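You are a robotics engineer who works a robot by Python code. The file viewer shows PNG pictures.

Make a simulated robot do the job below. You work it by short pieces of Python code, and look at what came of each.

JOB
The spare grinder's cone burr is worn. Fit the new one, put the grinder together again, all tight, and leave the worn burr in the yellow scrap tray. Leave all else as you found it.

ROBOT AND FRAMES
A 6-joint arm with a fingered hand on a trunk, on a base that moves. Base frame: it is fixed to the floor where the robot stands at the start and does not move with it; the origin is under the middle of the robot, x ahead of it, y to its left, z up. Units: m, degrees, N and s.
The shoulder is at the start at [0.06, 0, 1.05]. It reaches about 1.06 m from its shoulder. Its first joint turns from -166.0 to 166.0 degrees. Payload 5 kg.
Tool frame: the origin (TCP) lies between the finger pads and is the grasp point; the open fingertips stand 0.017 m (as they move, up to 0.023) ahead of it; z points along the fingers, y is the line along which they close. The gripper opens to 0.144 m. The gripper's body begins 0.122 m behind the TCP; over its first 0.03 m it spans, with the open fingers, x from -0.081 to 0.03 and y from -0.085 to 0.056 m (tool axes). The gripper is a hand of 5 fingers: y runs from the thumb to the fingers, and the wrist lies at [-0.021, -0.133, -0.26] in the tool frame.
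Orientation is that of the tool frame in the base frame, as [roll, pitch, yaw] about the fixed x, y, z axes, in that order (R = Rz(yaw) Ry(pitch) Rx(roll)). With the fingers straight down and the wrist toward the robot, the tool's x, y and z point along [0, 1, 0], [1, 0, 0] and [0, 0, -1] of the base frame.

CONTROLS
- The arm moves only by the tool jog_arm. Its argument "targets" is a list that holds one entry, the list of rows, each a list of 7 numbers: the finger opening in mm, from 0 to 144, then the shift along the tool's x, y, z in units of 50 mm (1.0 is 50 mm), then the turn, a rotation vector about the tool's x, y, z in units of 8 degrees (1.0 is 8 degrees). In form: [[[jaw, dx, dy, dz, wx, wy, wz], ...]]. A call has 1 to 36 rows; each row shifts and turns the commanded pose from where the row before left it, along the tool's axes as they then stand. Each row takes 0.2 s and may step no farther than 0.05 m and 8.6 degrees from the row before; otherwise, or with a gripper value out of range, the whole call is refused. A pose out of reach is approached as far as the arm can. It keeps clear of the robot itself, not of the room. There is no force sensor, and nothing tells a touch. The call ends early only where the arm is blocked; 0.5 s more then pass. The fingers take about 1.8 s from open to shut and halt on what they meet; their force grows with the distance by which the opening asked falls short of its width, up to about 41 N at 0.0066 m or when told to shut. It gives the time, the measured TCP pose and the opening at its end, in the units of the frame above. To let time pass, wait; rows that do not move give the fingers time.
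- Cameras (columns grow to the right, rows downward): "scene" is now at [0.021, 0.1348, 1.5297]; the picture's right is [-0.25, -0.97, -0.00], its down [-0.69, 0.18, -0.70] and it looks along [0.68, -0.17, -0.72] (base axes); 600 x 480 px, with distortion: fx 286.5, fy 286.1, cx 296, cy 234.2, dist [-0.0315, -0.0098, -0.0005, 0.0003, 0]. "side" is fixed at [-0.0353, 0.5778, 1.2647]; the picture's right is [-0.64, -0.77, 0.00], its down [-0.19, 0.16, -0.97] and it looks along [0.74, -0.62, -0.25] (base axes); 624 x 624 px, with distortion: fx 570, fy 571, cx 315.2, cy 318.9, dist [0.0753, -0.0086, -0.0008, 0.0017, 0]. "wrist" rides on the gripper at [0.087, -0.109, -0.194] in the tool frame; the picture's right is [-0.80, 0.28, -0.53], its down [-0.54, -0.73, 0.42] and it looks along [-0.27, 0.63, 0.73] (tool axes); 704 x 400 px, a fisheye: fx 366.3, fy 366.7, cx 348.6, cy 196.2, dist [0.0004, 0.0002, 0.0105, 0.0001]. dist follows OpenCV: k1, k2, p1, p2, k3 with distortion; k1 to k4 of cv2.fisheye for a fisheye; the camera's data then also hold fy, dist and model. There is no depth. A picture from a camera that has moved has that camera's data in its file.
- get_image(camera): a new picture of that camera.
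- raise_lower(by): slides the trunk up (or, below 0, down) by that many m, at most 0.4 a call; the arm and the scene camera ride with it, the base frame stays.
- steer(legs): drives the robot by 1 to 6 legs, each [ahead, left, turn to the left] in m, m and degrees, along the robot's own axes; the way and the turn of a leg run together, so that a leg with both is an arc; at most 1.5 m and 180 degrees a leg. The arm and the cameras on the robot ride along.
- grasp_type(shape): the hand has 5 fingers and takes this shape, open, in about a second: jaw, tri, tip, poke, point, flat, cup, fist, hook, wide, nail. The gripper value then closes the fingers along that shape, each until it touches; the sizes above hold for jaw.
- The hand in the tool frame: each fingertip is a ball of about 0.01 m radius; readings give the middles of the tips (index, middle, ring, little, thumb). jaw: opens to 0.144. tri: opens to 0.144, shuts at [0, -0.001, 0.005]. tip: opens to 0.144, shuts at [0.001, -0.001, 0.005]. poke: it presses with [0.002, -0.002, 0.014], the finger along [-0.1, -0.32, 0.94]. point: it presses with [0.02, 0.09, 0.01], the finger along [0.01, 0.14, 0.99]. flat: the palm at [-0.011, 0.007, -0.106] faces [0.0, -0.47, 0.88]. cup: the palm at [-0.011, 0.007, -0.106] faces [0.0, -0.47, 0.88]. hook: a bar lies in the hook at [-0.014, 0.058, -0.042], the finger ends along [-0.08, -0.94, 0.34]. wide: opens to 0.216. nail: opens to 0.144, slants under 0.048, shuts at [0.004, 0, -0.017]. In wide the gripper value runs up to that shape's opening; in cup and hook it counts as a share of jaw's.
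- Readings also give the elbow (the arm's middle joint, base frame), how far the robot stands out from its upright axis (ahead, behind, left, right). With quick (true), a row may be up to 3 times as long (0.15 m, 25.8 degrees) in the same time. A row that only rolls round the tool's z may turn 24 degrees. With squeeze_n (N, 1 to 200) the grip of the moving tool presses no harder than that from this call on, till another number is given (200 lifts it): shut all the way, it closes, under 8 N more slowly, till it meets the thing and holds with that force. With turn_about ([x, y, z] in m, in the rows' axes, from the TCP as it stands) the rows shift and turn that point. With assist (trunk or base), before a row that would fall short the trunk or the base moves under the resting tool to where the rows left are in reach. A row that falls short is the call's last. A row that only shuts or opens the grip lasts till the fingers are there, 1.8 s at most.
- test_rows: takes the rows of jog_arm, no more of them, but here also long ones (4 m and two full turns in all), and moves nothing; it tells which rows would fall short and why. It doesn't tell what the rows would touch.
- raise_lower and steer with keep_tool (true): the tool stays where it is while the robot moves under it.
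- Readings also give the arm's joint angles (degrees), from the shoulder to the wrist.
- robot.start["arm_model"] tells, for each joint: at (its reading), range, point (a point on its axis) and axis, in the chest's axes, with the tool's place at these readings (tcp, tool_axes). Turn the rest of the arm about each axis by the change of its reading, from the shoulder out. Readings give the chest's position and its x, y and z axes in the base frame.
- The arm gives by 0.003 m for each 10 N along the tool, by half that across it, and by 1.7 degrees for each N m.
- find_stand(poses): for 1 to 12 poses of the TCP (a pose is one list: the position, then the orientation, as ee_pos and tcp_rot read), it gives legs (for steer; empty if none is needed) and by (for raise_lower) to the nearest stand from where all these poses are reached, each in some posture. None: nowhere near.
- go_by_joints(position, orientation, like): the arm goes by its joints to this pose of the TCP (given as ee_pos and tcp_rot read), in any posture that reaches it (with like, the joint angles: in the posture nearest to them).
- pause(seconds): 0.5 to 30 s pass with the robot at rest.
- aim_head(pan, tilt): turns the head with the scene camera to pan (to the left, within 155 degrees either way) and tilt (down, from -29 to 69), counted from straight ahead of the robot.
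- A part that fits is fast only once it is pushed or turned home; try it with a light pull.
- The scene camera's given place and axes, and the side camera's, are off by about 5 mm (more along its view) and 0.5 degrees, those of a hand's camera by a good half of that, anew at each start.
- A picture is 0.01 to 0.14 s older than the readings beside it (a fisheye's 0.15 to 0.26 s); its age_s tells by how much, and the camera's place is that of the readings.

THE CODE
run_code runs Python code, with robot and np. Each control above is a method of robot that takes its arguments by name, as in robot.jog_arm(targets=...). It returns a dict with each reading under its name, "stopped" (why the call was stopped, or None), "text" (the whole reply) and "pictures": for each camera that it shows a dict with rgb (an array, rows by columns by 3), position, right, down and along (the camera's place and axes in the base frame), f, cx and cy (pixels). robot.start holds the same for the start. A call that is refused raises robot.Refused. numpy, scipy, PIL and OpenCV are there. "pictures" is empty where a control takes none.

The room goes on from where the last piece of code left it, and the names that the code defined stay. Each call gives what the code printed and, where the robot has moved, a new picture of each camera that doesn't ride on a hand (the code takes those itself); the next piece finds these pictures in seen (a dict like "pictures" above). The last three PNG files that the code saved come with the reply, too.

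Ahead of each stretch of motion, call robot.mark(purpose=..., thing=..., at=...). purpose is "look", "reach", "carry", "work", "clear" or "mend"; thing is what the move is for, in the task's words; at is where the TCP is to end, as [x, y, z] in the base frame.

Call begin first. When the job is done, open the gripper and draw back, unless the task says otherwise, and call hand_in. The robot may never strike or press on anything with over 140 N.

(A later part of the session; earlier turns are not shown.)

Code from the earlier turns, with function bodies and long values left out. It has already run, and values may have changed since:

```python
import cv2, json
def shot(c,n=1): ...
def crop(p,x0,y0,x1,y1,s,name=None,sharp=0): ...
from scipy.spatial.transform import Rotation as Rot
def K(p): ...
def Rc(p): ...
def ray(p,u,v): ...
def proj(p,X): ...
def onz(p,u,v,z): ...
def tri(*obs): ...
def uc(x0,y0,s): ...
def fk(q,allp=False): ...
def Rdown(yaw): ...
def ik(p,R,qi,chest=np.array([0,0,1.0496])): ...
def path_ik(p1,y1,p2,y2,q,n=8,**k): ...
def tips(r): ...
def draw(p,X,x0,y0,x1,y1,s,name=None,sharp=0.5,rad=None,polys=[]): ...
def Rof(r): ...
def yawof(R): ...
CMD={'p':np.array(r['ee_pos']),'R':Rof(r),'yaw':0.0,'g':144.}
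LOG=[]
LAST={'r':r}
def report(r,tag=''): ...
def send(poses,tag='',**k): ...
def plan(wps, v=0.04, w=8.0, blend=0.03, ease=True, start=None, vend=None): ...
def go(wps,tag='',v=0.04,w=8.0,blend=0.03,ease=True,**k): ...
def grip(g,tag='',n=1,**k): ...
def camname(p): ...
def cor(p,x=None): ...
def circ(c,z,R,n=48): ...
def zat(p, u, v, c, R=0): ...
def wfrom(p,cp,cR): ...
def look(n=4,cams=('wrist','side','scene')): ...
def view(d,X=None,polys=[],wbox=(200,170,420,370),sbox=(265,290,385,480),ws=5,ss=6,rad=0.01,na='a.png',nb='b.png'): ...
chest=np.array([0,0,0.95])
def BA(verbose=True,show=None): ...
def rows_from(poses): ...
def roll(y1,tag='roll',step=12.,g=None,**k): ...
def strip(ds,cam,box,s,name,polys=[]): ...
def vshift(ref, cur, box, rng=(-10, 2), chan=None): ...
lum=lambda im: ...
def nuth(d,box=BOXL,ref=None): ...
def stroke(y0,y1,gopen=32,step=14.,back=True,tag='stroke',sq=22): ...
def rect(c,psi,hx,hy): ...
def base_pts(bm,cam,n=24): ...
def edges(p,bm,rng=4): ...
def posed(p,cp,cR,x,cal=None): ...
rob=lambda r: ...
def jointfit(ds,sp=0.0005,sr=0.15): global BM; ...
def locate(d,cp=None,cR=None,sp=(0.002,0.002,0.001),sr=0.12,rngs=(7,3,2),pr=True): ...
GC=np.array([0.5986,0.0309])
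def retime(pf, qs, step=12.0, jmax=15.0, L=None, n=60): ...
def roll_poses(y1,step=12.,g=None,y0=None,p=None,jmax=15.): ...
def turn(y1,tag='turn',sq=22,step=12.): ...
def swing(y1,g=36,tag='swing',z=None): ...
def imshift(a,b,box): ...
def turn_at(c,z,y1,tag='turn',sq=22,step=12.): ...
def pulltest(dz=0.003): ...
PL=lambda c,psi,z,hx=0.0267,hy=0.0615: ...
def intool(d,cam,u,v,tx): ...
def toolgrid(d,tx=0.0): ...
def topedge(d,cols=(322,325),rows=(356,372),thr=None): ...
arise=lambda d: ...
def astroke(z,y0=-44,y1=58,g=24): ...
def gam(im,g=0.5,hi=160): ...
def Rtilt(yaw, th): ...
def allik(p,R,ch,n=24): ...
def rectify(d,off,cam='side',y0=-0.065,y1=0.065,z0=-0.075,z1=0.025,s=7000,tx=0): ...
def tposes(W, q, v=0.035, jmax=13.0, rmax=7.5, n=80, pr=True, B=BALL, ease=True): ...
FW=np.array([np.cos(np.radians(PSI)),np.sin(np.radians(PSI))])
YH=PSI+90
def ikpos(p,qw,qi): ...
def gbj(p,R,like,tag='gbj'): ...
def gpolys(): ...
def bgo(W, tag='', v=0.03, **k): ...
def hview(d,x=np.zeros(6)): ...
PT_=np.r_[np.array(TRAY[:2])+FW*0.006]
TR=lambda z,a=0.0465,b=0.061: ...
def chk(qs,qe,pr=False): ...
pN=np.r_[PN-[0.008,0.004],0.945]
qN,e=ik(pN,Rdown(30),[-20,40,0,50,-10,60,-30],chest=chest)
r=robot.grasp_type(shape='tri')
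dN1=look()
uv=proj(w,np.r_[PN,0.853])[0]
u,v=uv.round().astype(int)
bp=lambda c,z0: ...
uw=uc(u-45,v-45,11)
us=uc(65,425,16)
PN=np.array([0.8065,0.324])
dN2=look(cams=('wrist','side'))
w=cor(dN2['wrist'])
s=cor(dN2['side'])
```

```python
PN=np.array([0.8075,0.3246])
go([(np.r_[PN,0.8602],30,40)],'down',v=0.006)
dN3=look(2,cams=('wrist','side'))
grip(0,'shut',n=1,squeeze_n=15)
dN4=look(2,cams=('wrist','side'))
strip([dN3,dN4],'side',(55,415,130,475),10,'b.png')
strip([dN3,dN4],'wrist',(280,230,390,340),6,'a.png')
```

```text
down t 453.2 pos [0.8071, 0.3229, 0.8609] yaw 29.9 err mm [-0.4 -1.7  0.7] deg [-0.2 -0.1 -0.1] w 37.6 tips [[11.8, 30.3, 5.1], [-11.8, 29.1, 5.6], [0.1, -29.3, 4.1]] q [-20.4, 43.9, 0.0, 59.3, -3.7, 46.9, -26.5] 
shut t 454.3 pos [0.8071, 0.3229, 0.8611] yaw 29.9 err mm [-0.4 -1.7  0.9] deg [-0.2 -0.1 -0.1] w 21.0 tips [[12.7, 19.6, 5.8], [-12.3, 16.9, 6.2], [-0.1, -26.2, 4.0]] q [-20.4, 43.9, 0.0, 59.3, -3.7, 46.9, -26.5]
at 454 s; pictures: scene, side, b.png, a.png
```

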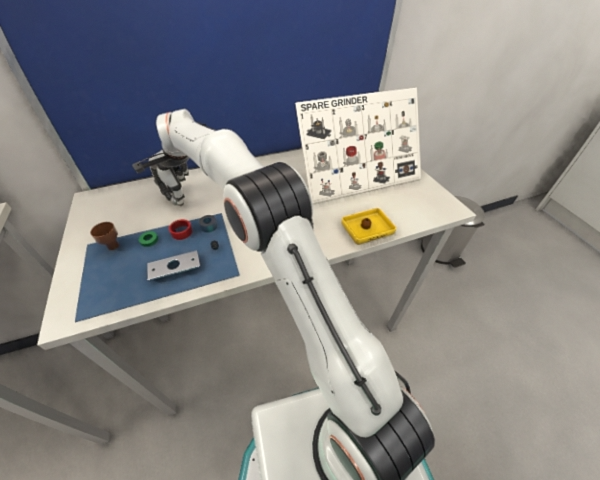

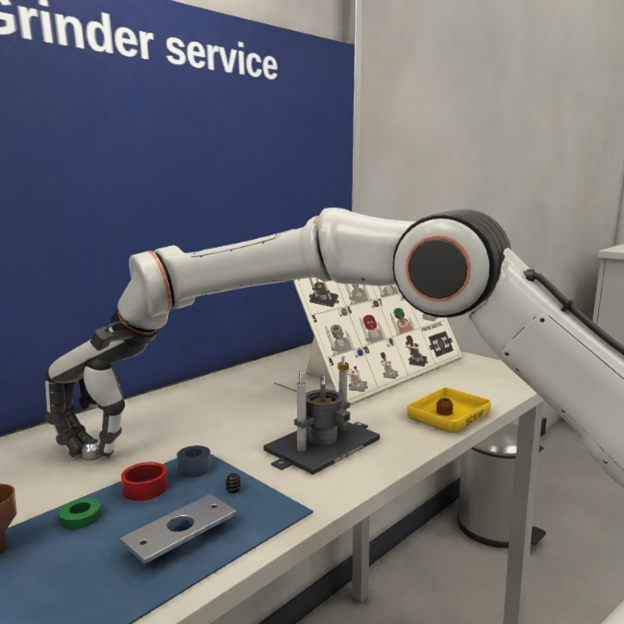

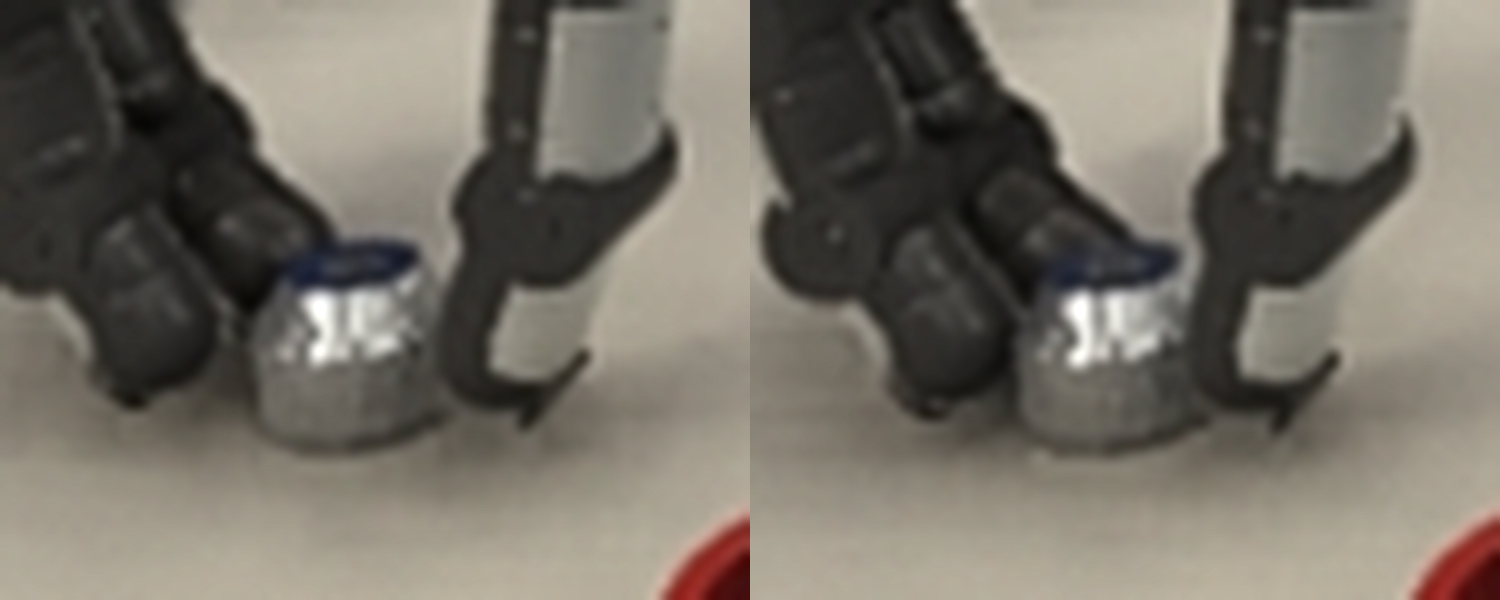

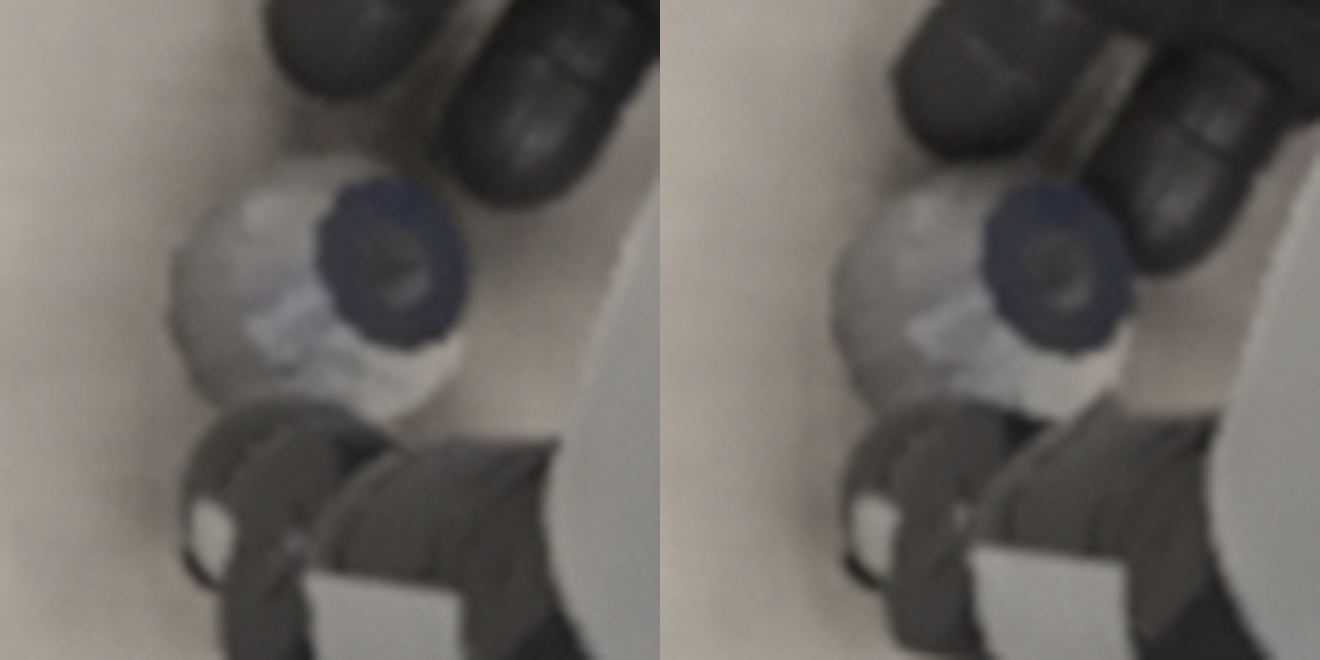

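```python
robot.mark(purpose='carry',thing='new cone burr',at=[*GC,0.9415])
go([(np.r_[PN,0.882],30,0)],'lift',v=0.007)
dN5=look(2,cams=('wrist','side'))
strip([dN4,dN5],'side',(55,405,130,475),10,'b.png')
strip([dN4,dN5],'wrist',(280,230,390,340),6,'a.png')
```

```text
lift t 455.7 pos [0.8083, 0.3239, 0.8816] yaw 29.9 err mm [ 0.8 -0.7 -0.4] deg [-0.2 -0.1 -0.1] w 19.6 tips [[14.0, 17.7, 6.4], [-12.6, 18.0, 4.9], [0.4, -23.6, 3.9]] q [-20.4, 43.3, 0.0, 57.1, -5.1, 50.1, -26.7]
at 456 s; pictures: scene, side, b.png, a.png
```

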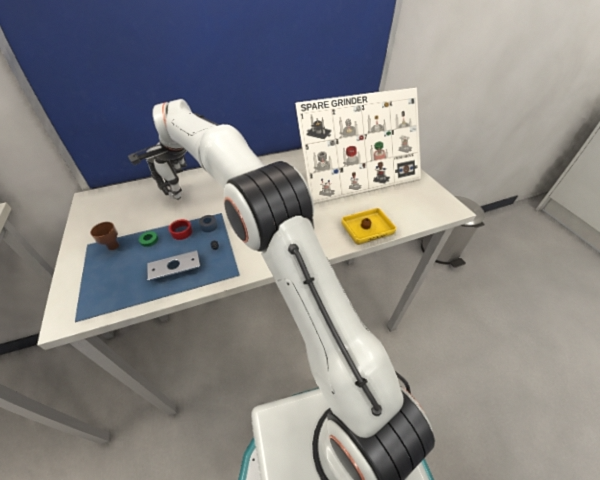

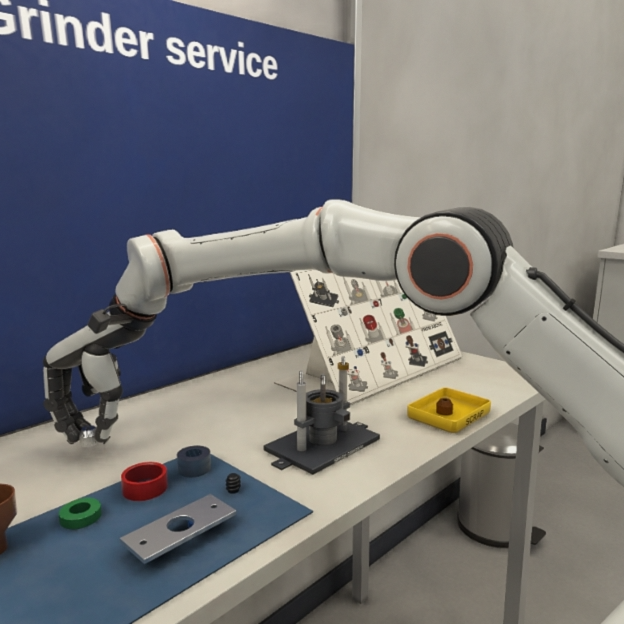

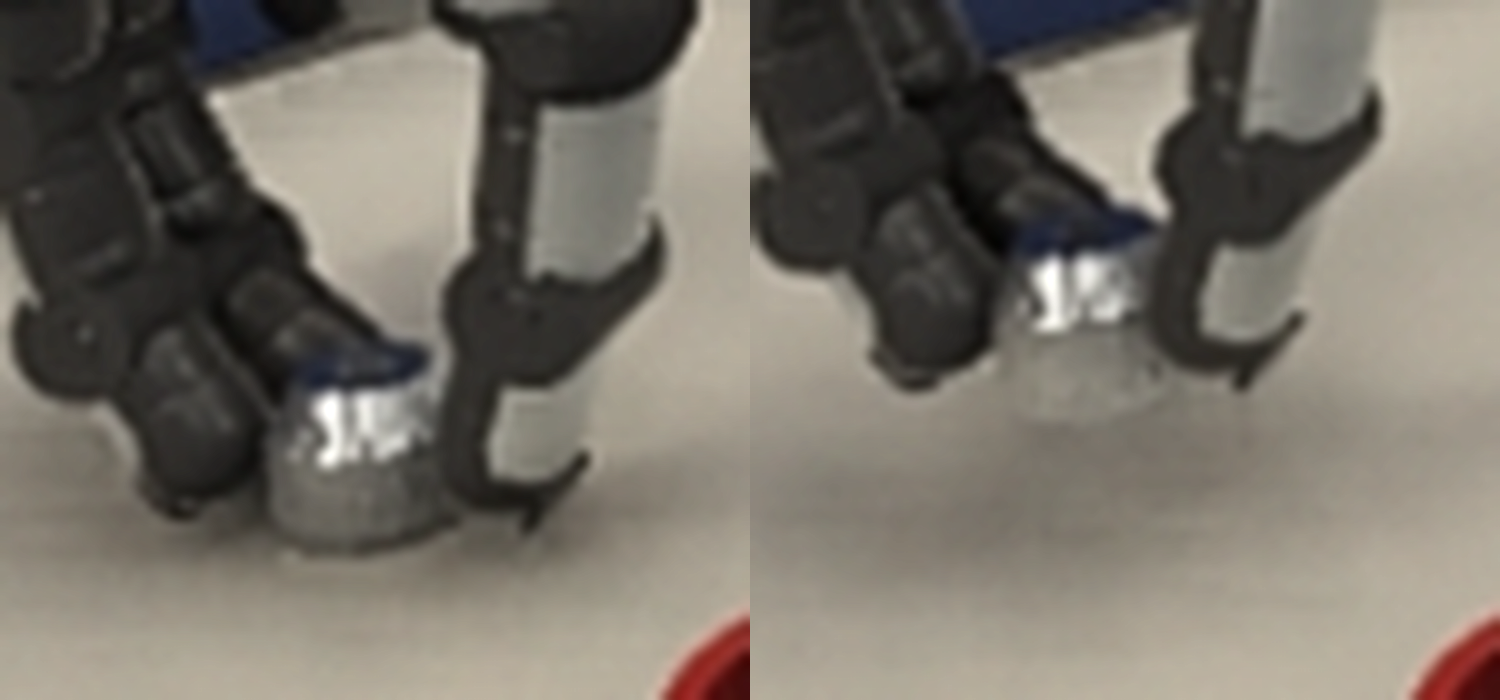

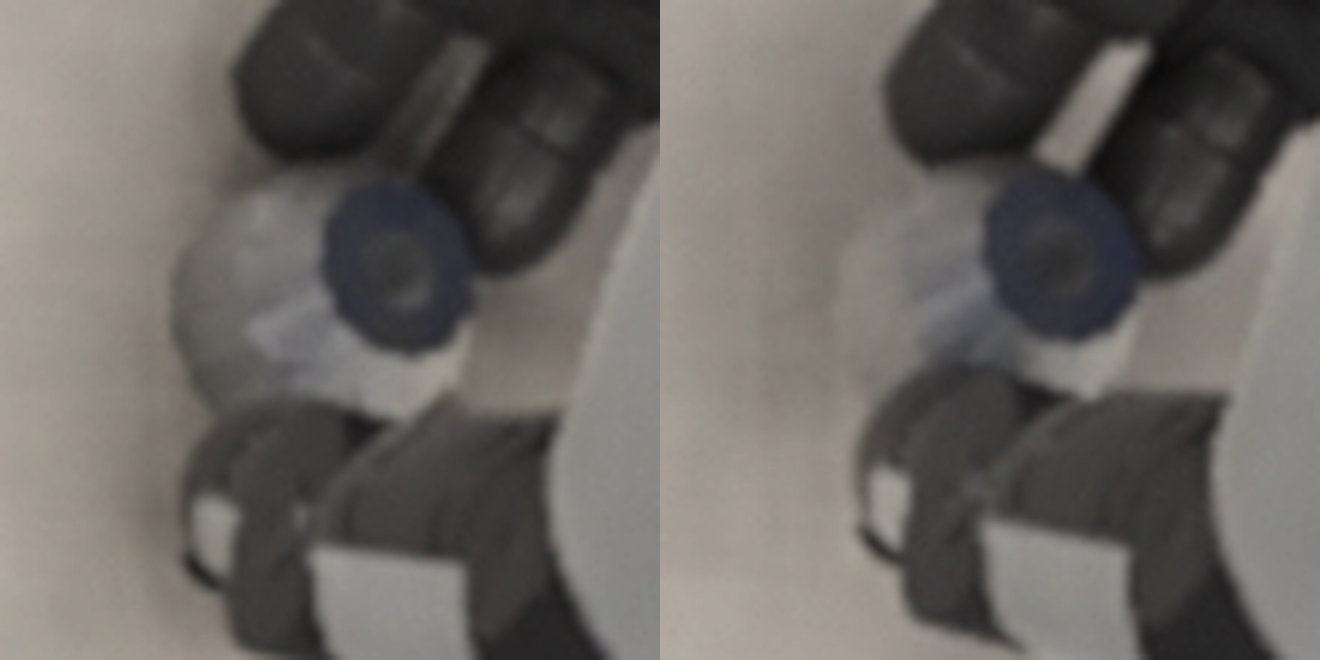

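```python
Y42=np.array([np.cos(np.radians(42)),np.sin(np.radians(42))]);X42=np.array([-Y42[1],Y42[0]])
c=GC+Y42*0.001
go([(np.r_[PN-[0.01,0.015],0.97],32,0),(np.r_[GC+[0.04,0.06],1.035],40,0),(np.r_[c,1.03],42,0),(np.r_[c,0.983],42,0)],'carry',v=0.03)
dN6=look(6,cams=('wrist','side'))
x=locate(dN6)
w=posed(dN6['wrist'],CMD['p'],CMD['R'],x);s=cor(dN6['side'])
P_=bp(GC,0.9635)+[circ(GC,0.9586,0.004)]
draw(w,None,270,230,390,350,9,'a.png',polys=P_);
draw(s,None,297,335,349,405,16,'b.png',polys=P_);
```

```text
carry t 460.5 pos [0.5999, 0.03, 0.9832] yaw 41.6 err mm [ 0.6 -1.6  0.2] deg [ 0.   0.3 -0.4] w 19.1 tips [[12.0, 17.6, 6.6], [-12.6, 18.0, 4.9], [0.4, -23.6, 3.9]] q [9.3, 1.9, 0.0, 101.6, 16.0, 66.2, -83.2] 
loc off mm [-2.2 -0.2 -1.2] deg [ 0.03  0.02 -0.1 ] sides [ 7  9 18 22] med px 0.20 sd [0.3 0.3 0.4]
at 461 s; pictures: scene, side, a.png, b.png
```

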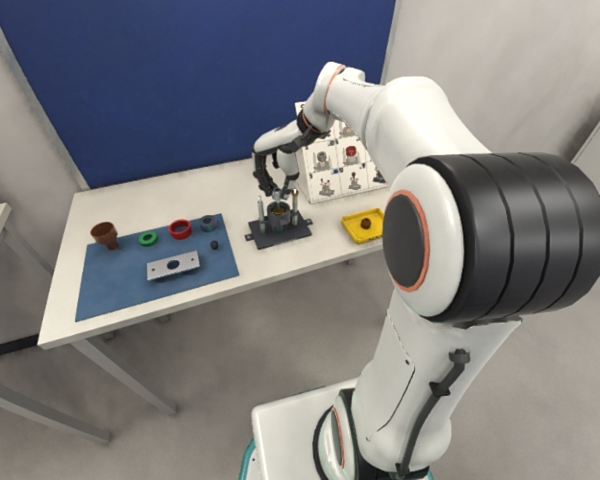

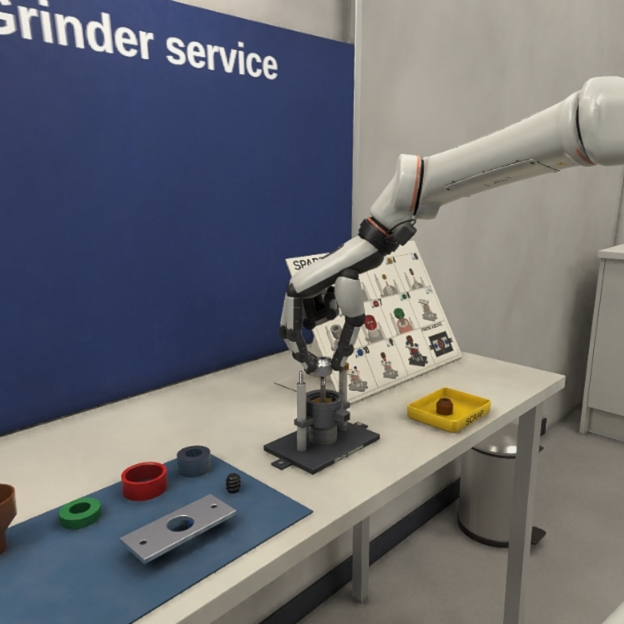

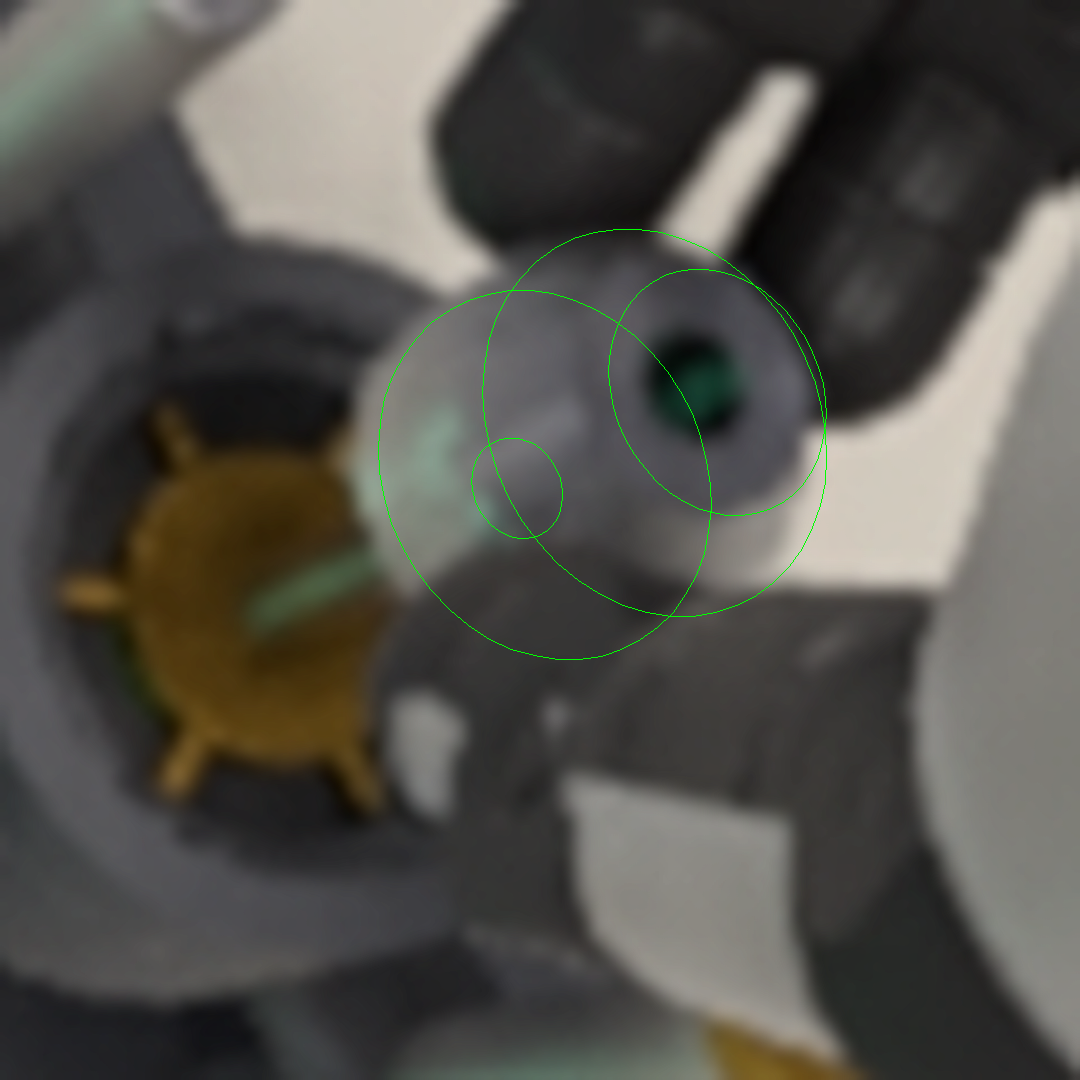

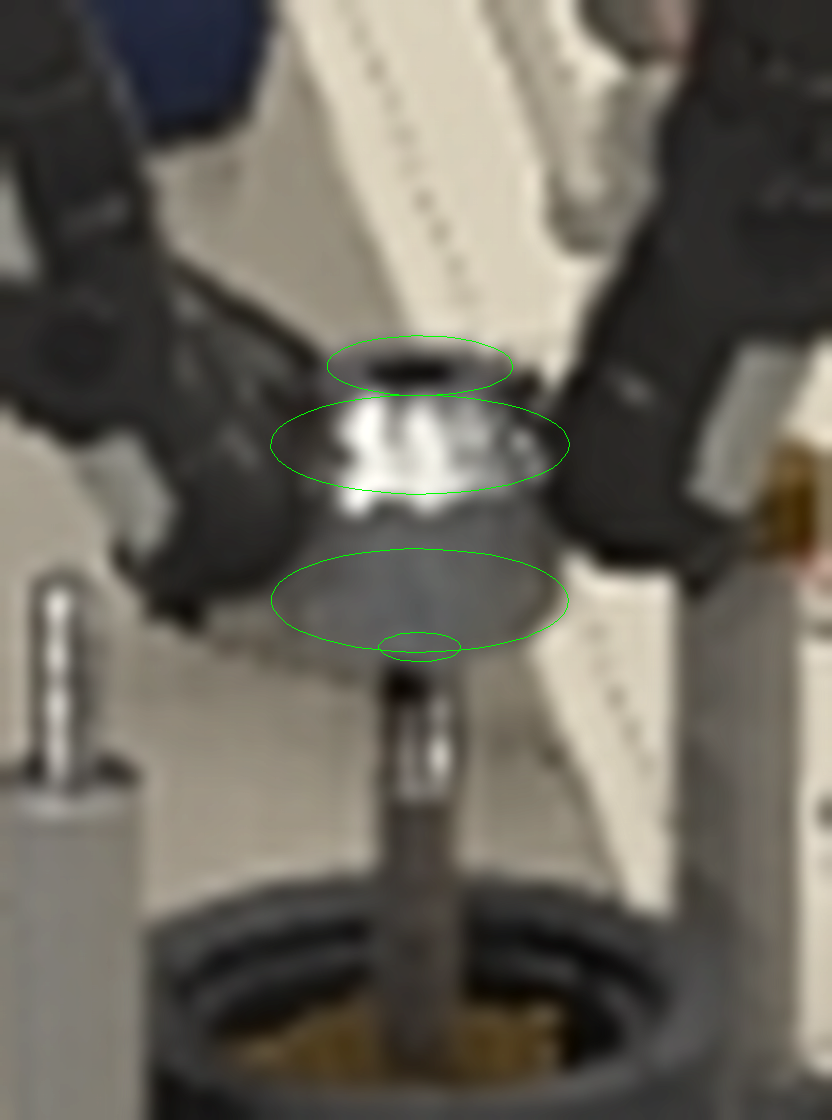

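```python
uw=uc(270,230,9);us=uc(297,335,16)
X,e=tri((w,*uw(695,385)),(s,*us(411,371)));print(X,e,(X[:2]-GC)*1000)
for z in (0.9855,0.9865,0.9875): print(z,(onz(w,*uw(695,385),z)[:2]-GC)*1000)
print('shaft by side', us(420,740), proj(s,np.r_[GC,0.95]))
```

```text
[0.5977 0.0322 0.9871] [array([ 0.5, -0.6]), array([0.3, 0.2])] [-0.906   1.3105]
0.9855 [-0.2414  1.1035]
0.9865 [-0.9763  1.0648]
0.9875 [-1.7113  1.0261]
shaft by side (322.78125, 380.78125) [[322.737  380.1226]]
at 461 s; pictures: none, as the robot has not moved
```

```python
def darkblob(p,uv,r=8,thr=None,chan=None):
    u,v=np.round(uv).astype(int);im=p['rgb'][v-r:v+r+1,u-r:u+r+1].astype(float)
    g=im[...,0] if chan is None else chan(im)
    G=cv2.resize(g,None,fx=8,fy=8,interpolation=cv2.INTER_CUBIC);cc=G.shape[0]//2
    lo=np.percentile(G[cc-20:cc+20,cc-20:cc+20],30);yy,xx=np.mgrid[:G.shape[0],:G.shape[1]];rr=np.hypot(yy-cc,xx-cc)
    hi=np.median(G[(rr>8*r-10)&(rr<8*r+4)]);t=(lo+hi)/2 if thr is None else thr
    n,lab=cv2.connectedComponents((G<t).astype(np.uint8));m=lab==lab[cc,cc]
    return np.array([u-r+(xx[m].mean()+.5)/8-.5,v-r+(yy[m].mean()+.5)/8-.5]),2*np.sqrt(m.sum()/np.pi)/8
uvB,dia=darkblob(w,uw(695,385));print(uvB,uw(695,385),dia)
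# bore top in the tool frame
o,dr=ray(w,*uvB);Xb=onz(w,*uvB,0.9868);Rw=Rot.from_rotvec(x[3:]).as_matrix()@CMD['R'];tb=Rw.T@(Xb-CMD['p']-x[:3]);print('tool',tb*1000,(Xb[:2]-GC)*1000)
c=c-(Xb[:2]-GC)
go([(np.r_[c,0.981],42,0)],'align')
dN7=look(6,cams=('wrist','side'))
x=locate(dN7)
w=posed(dN7['wrist'],CMD['p'],CMD['R'],x);s=cor(dN7['side'])
uvB,dia=darkblob(w,uvB);Xb=onz(w,*uvB,CMD['p'][2]+x[2]-tb[2]);print(uvB,dia,(Xb[:2]-GC)*1000,Xb[2])
P_=bp(GC,Xb[2]-0.024)+[circ(GC,0.9586,0.004)]
draw(w,None,270,230,390,350,9,'a.png',polys=P_);
draw(s,None,297,335,349,405,16,'b.png',polys=P_);
```

```text
[346.5566 272.2748] (346.77777777777777, 272.3333333333333) 11.267029843027533
tool [ 0.4338  0.5897 -4.9998] [-1.336   1.1407]
align t 461.0 pos [0.6012, 0.03, 0.9812] yaw 41.7 err mm [ 0.5 -0.4  0.2] deg [ 0.   0.3 -0.3] w 19.2 tips [[12.4, 17.1, 5.7], [-12.6, 18.0, 4.9], [0.4, -23.6, 3.9]] q [9.4, 2.2, 0.0, 101.5, 16.2, 66.0, -83.4] 
loc off mm [-3.2  1.1 -0.3] deg [ 0.05  0.03 -0.12] sides [ 7  9 18 21] med px 0.19 sd [0.3 0.3 0.4]
[346.5486 272.3144] 11.187290484022 [-0.9887  1.3682] 0.9856594209237857
at 461 s; pictures: scene, side, a.png, b.png
```

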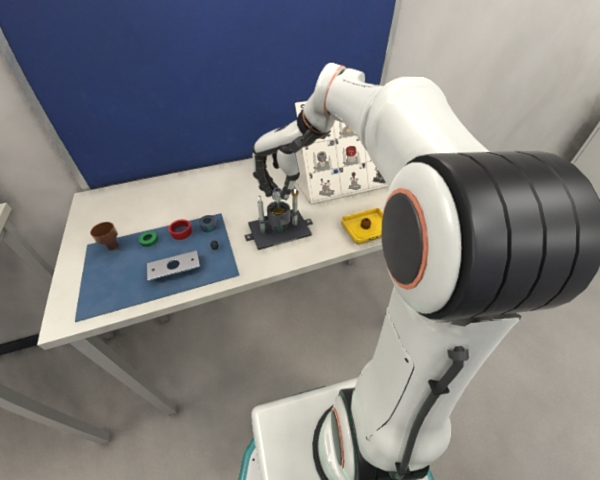

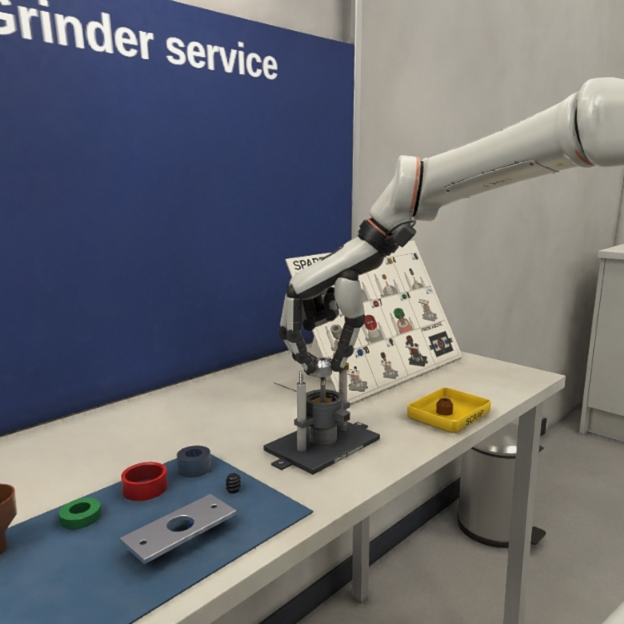

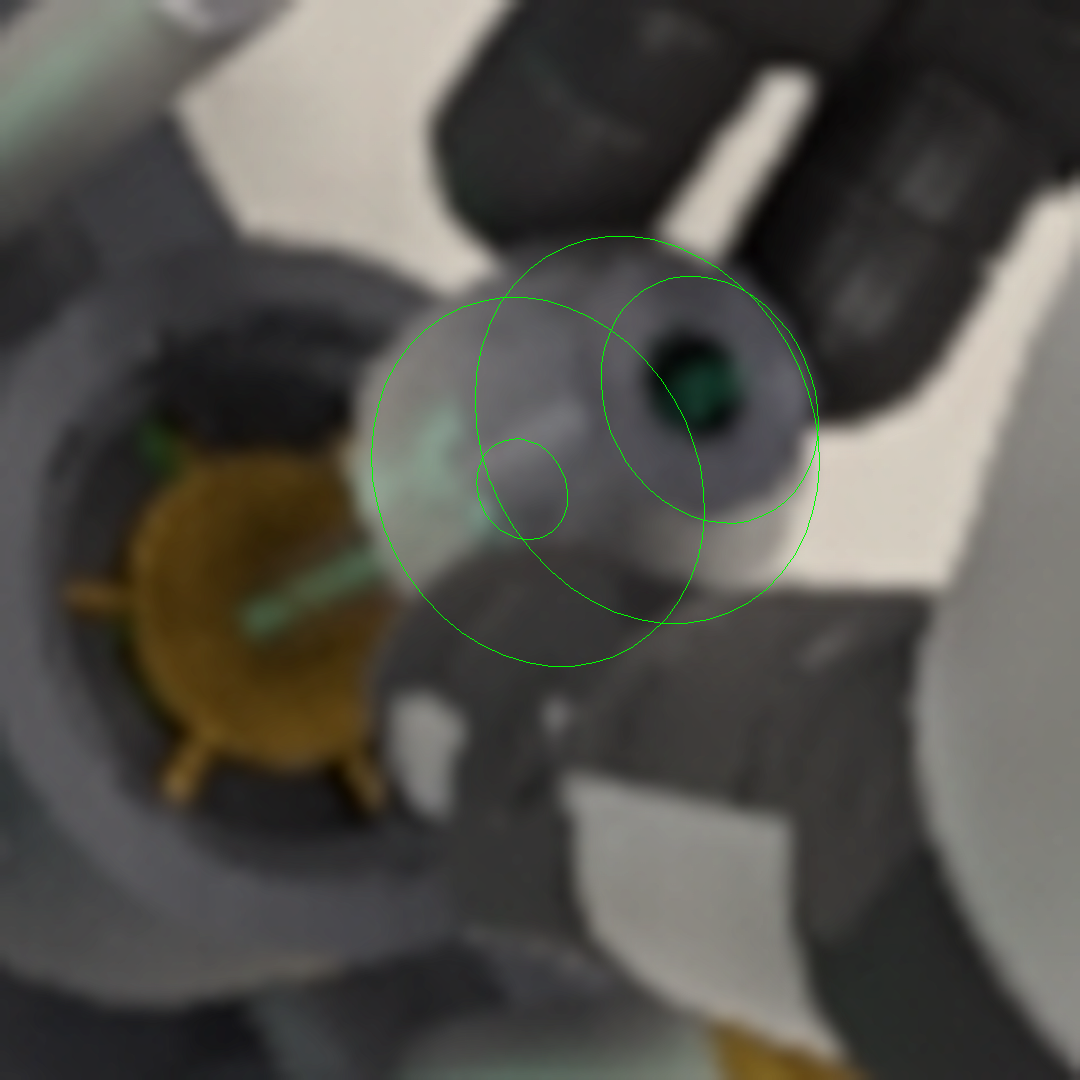

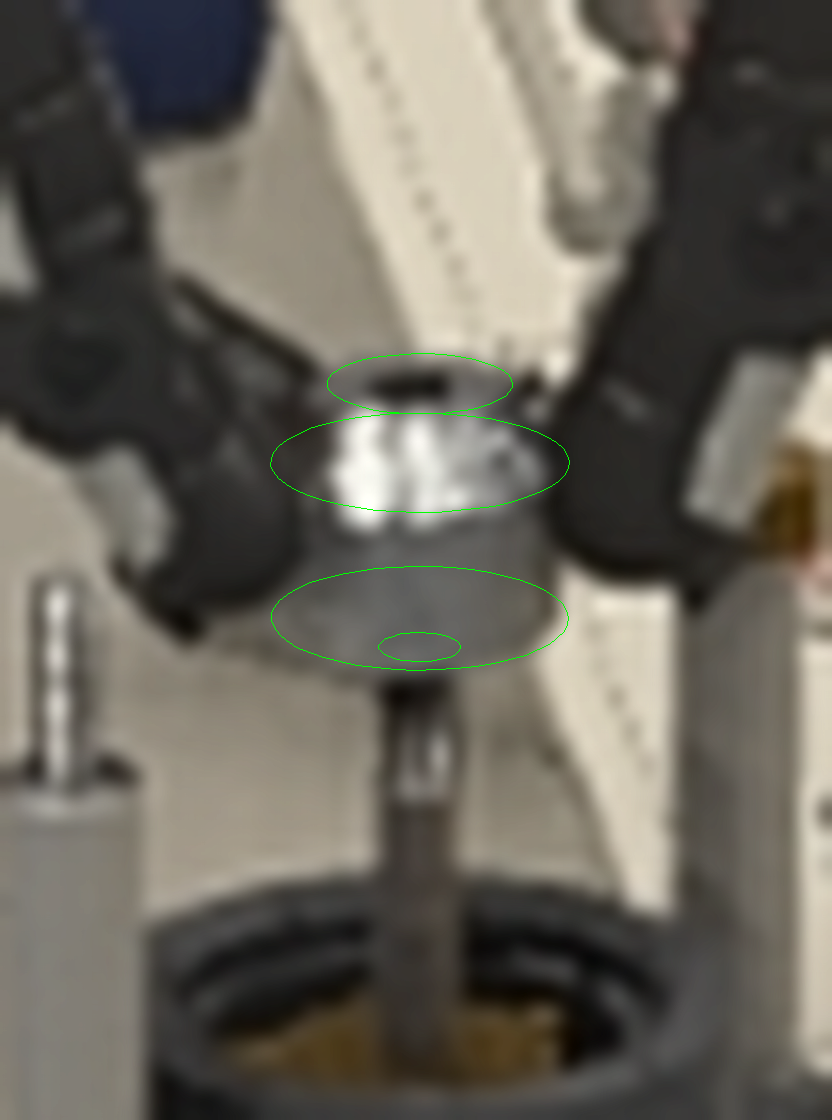

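```python
X,e=tri((w,*uvB),(s,*us(406,386)));print(X,e,(X[:2]-GC)*1000)
c=c+np.array([0.0003,-0.0016])
go([(np.r_[c,0.9802],42,0)],'align')
def bore(d,uv0=None,pr=True):
    x=locate(d,pr=pr);w=posed(d['wrist'],d['cmd']['p'],d['cmd']['R'],x)
    uv,dia=darkblob(w,uvB);Xb=onz(w,*uv,d['cmd']['p'][2]+x[2]-tb[2]-0.0005);print('bore uv',uv.round(2),'%.1f'%dia,'off mm',((Xb[:2]-GC)*1000).round(1),'z %.4f'%Xb[2])
    return w,Xb
dN8=look(6,cams=('wrist','side'))
w,Xb=bore(dN8)
P_=bp(GC,Xb[2]-0.024)+[circ(GC,0.9586,0.004)]
draw(w,None,270,230,390,350,9,'a.png',polys=P_);
draw(cor(dN8['side']),None,297,335,349,405,16,'b.png',polys=P_);
```

```text
[0.5981 0.0325 0.9856] [array([ 0.4, -0.6]), array([0.2, 0.2])] [-0.4521  1.6139]
align t 461.7 pos [0.6008, 0.0291, 0.9808] yaw 41.6 err mm [-0.2  0.3  0.6] deg [ 0.   0.3 -0.4] w 19.2 tips [[12.4, 17.1, 5.7], [-12.6, 18.0, 4.9], [0.4, -23.6, 3.9]] q [9.5, 2.2, 0.0, 101.6, 16.2, 66.0, -83.6] 
loc off mm [-1.9  1.5 -1.3] deg [ 0.05  0.02 -0.1 ] sides [ 7  5 18 22] med px 0.16 sd [0.3 0.3 0.4]
bore uv [346.84 272.64] 11.1 off mm [ 1.1 -0.1] z 0.9834
at 462 s; pictures: scene, side, a.png, b.png
```

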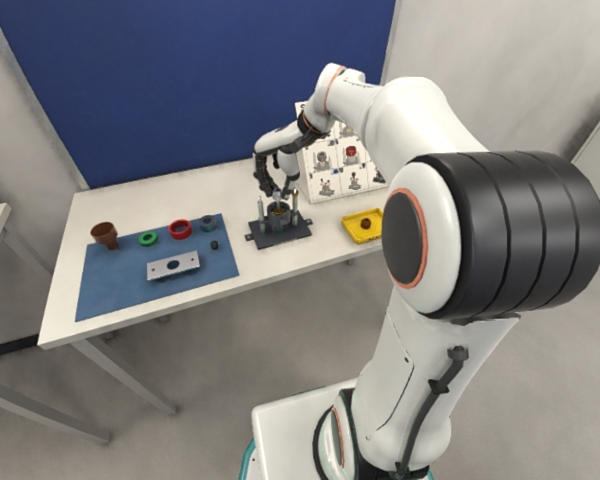

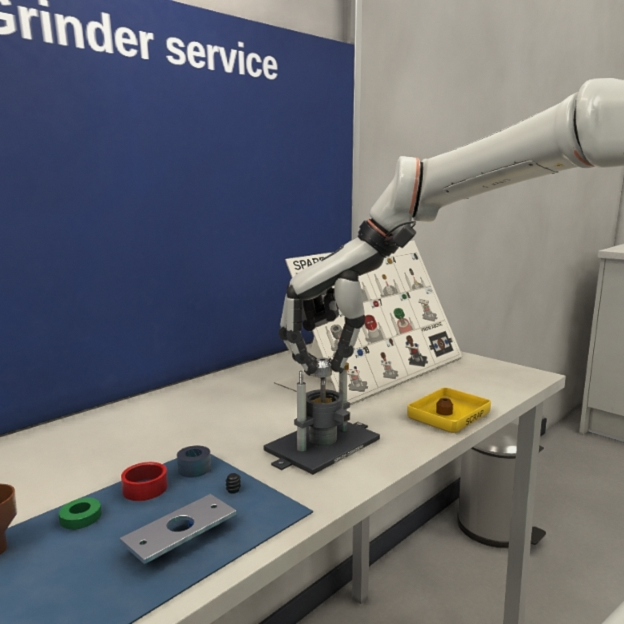

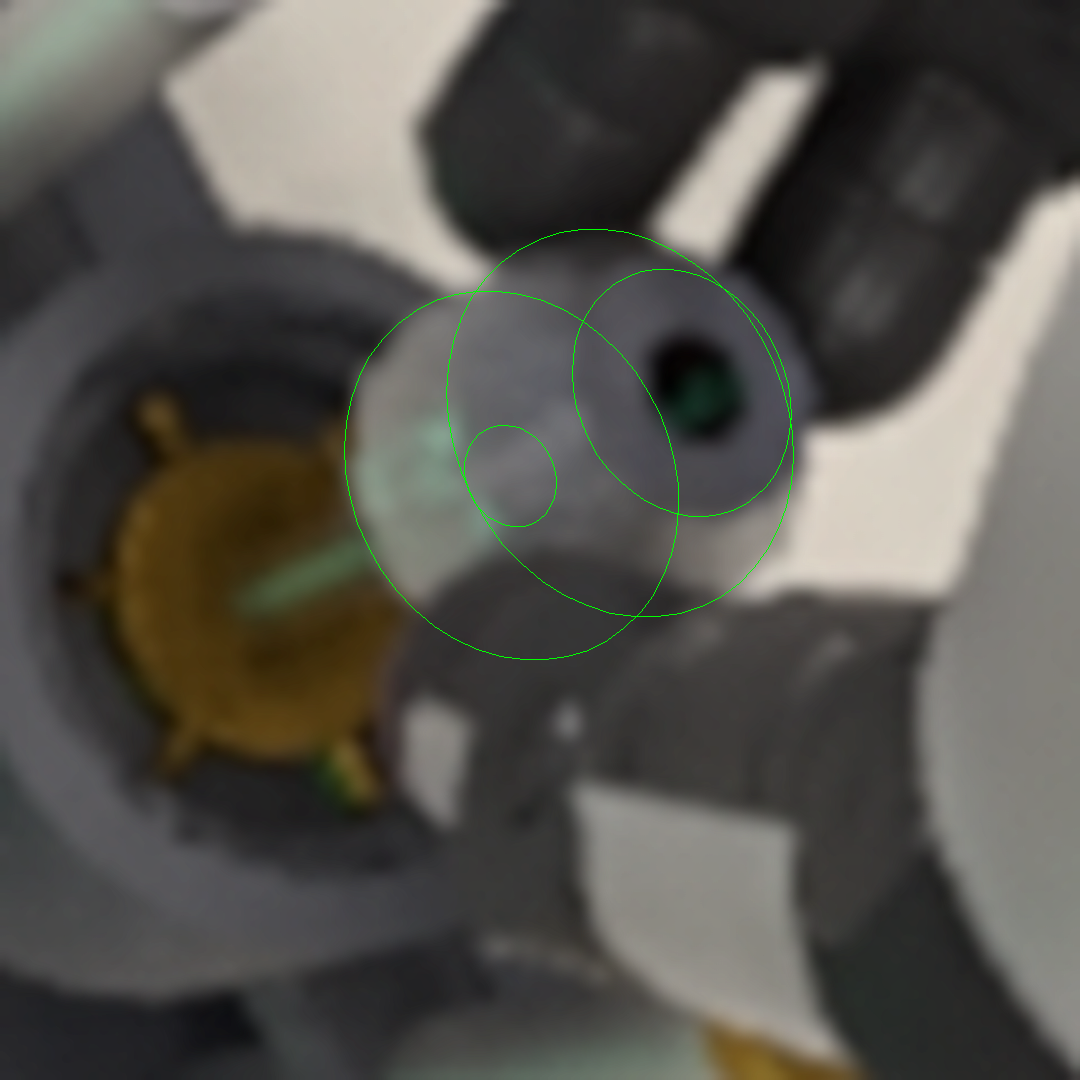

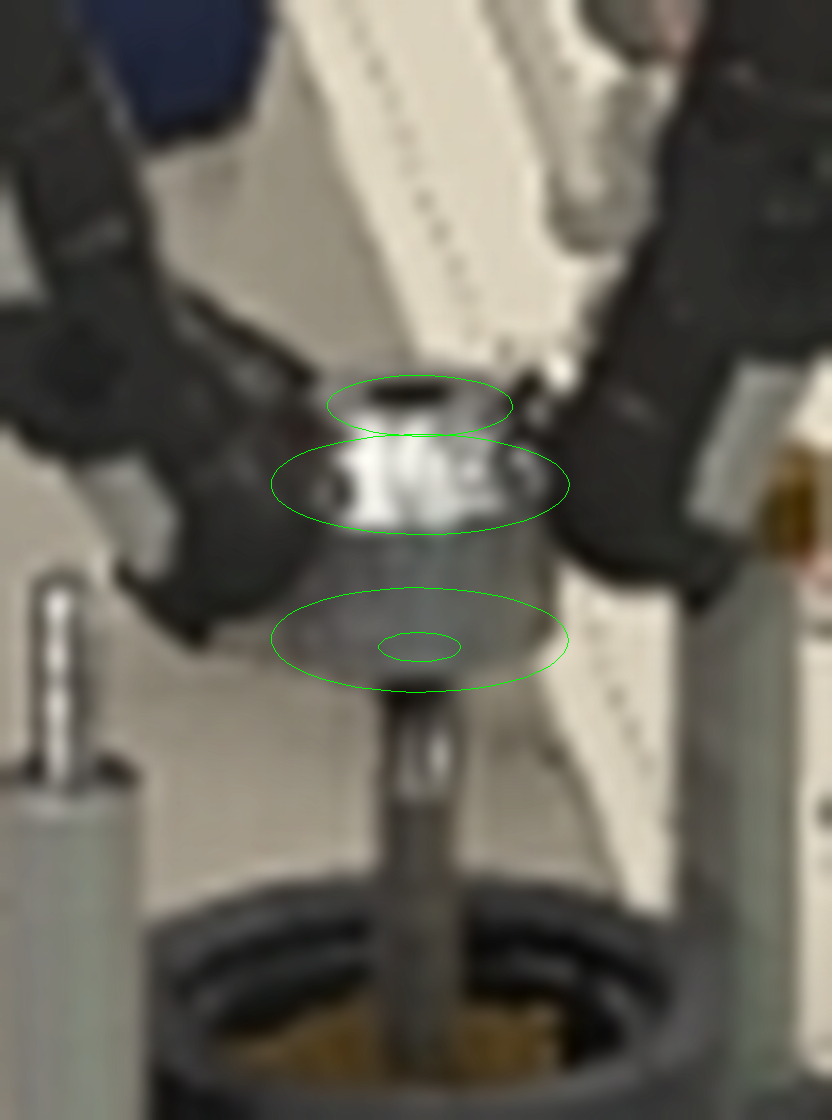

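```python
c=c+np.array([-0.0004,-0.0004])
go([(np.r_[c,0.9745],42,0)],'enter',v=0.002,ease=False)
dN9=look(6,cams=('wrist','side'))
w,Xb=bore(dN9)
strip([dN8,dN9],'wrist',(290,230,390,330),7,'a.png')
strip([dN8,dN9],'side',(297,335,349,405),13,'b.png')
```

```text
enter t 462.6 pos [0.6006, 0.0293, 0.9758] yaw 41.6 err mm [0.  0.9 1.3] deg [ 0.   0.3 -0.4] w 19.4 tips [[12.4, 17.1, 5.7], [-12.6, 18.0, 4.9], [0.4, -23.6, 3.9]] q [9.6, 2.3, 0.0, 102.3, 16.9, 65.3, -83.9] 
loc off mm [-2.5  1.9 -0.6] deg [ 0.05  0.02 -0.13] sides [ 8  4 18 22] med px 0.15 sd [0.3 0.3 0.4]
bore uv [346.53 272.58] 11.0 off mm [-0.1 -0.1] z 0.9784
at 463 s; pictures: scene, side, a.png, b.png
```

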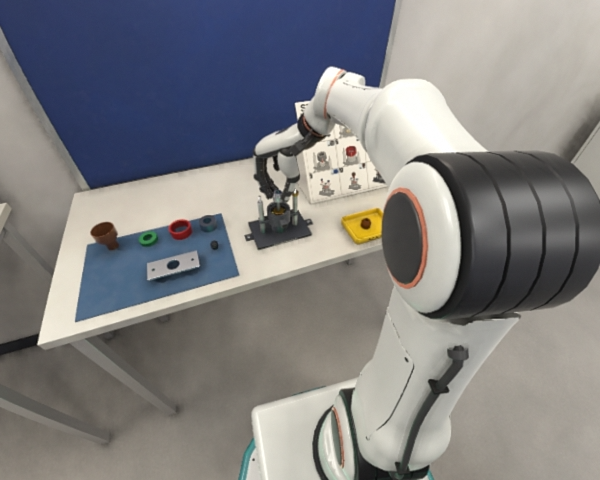

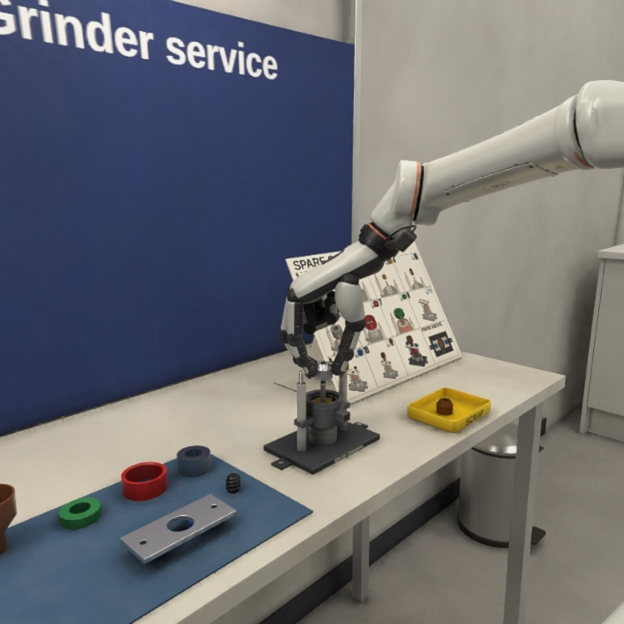

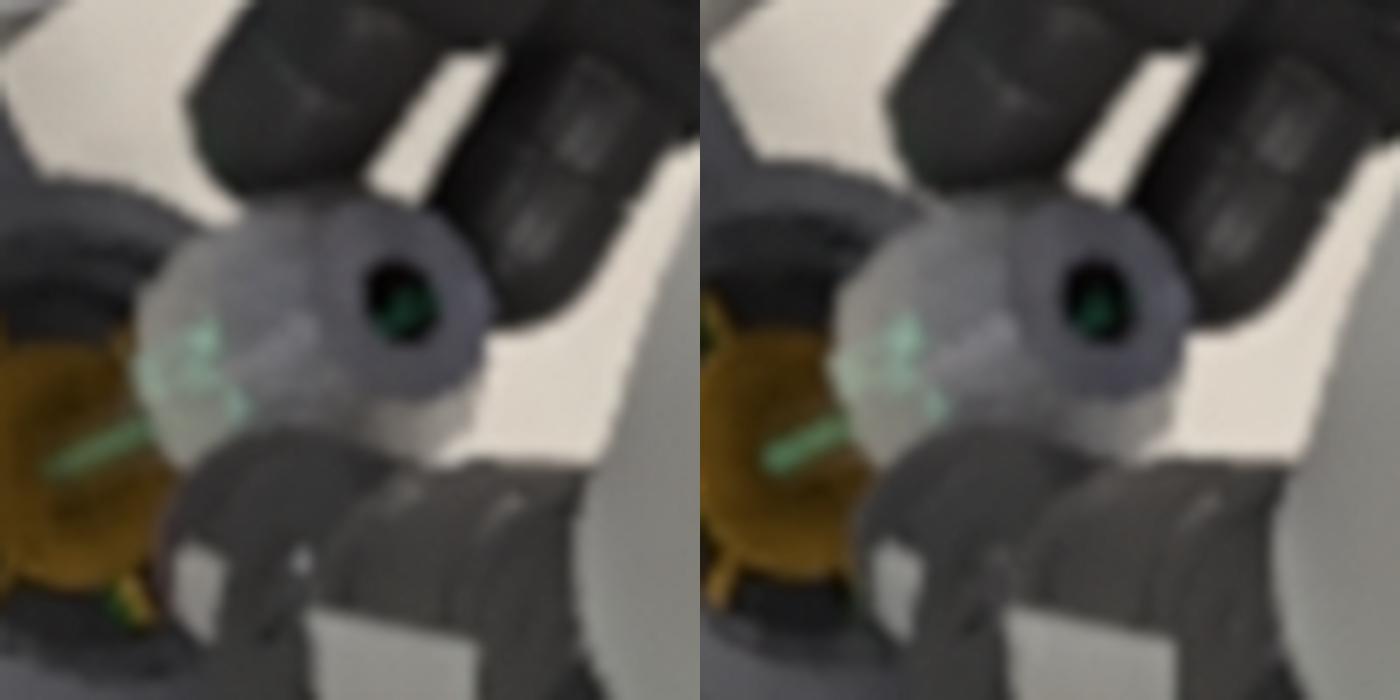

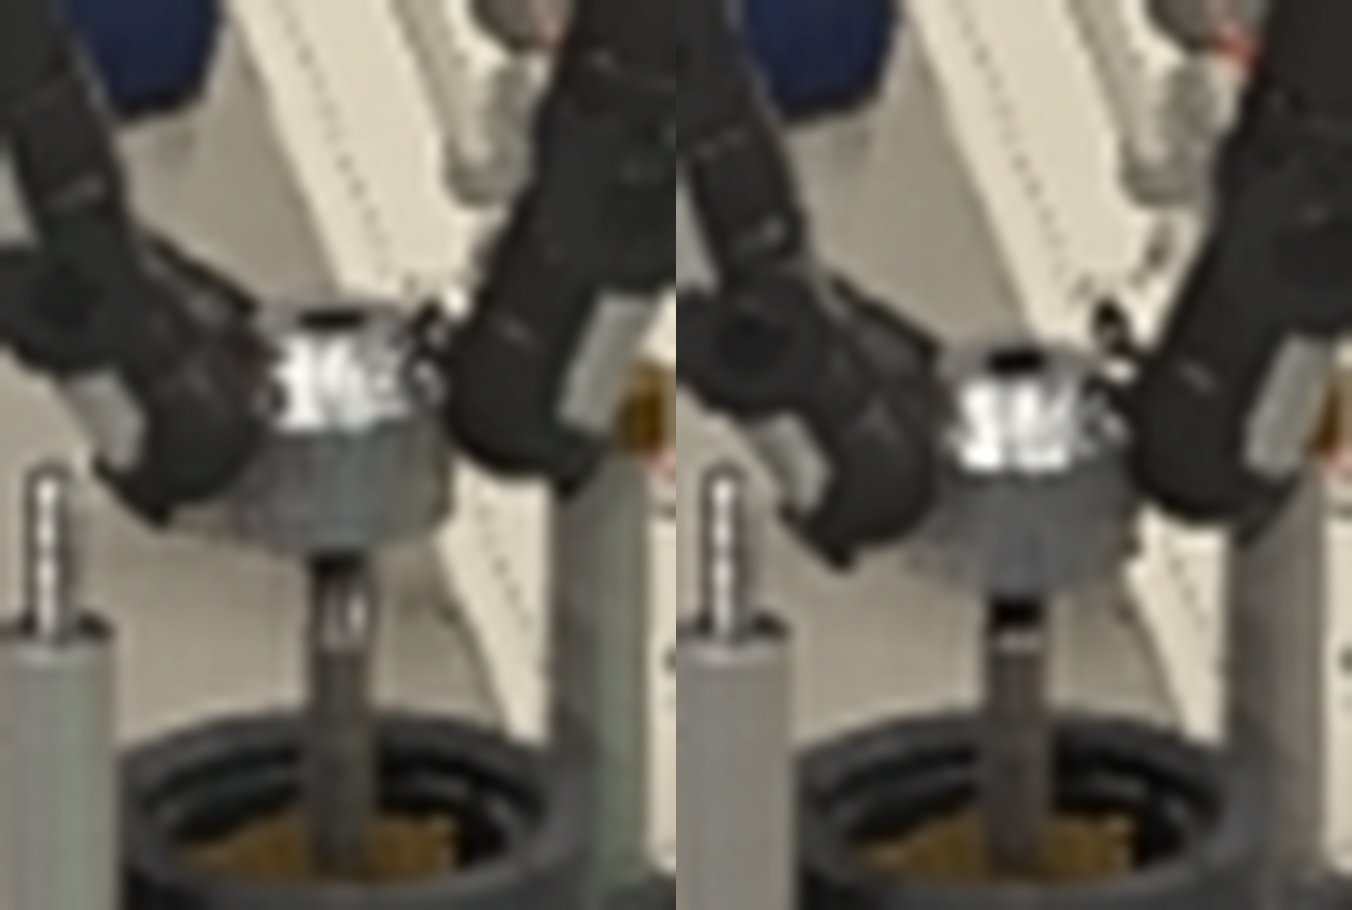

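```python
go([(np.r_[c,0.9418],42,0)],'slide',v=0.005)
dN10=look(4,cams=('wrist','side'))
x=locate(dN10)
strip([dN9,dN10],'wrist',(290,230,390,330),7,'a.png')
strip([dN9,dN10],'side',(297,345,349,415),13,'b.png')
```

```text
slide t 464.7 pos [0.6008, 0.0281, 0.9413] yaw 41.6 err mm [ 0.2 -0.3 -0.5] deg [ 0.1  0.2 -0.4] w 19.6 tips [[11.8, 17.9, 6.2], [-12.6, 18.0, 4.9], [1.3, -23.3, 4.3]] q [9.6, 3.4, 0.0, 105.7, 20.2, 60.8, -85.8] 
loc off mm [-2.3  1.7 -0.5] deg [ 0.04  0.02 -0.12] sides [ 5  2 18 21] med px 0.17 sd [0.2 0.3 0.4]
at 465 s; pictures: scene, side, a.png, b.png
```

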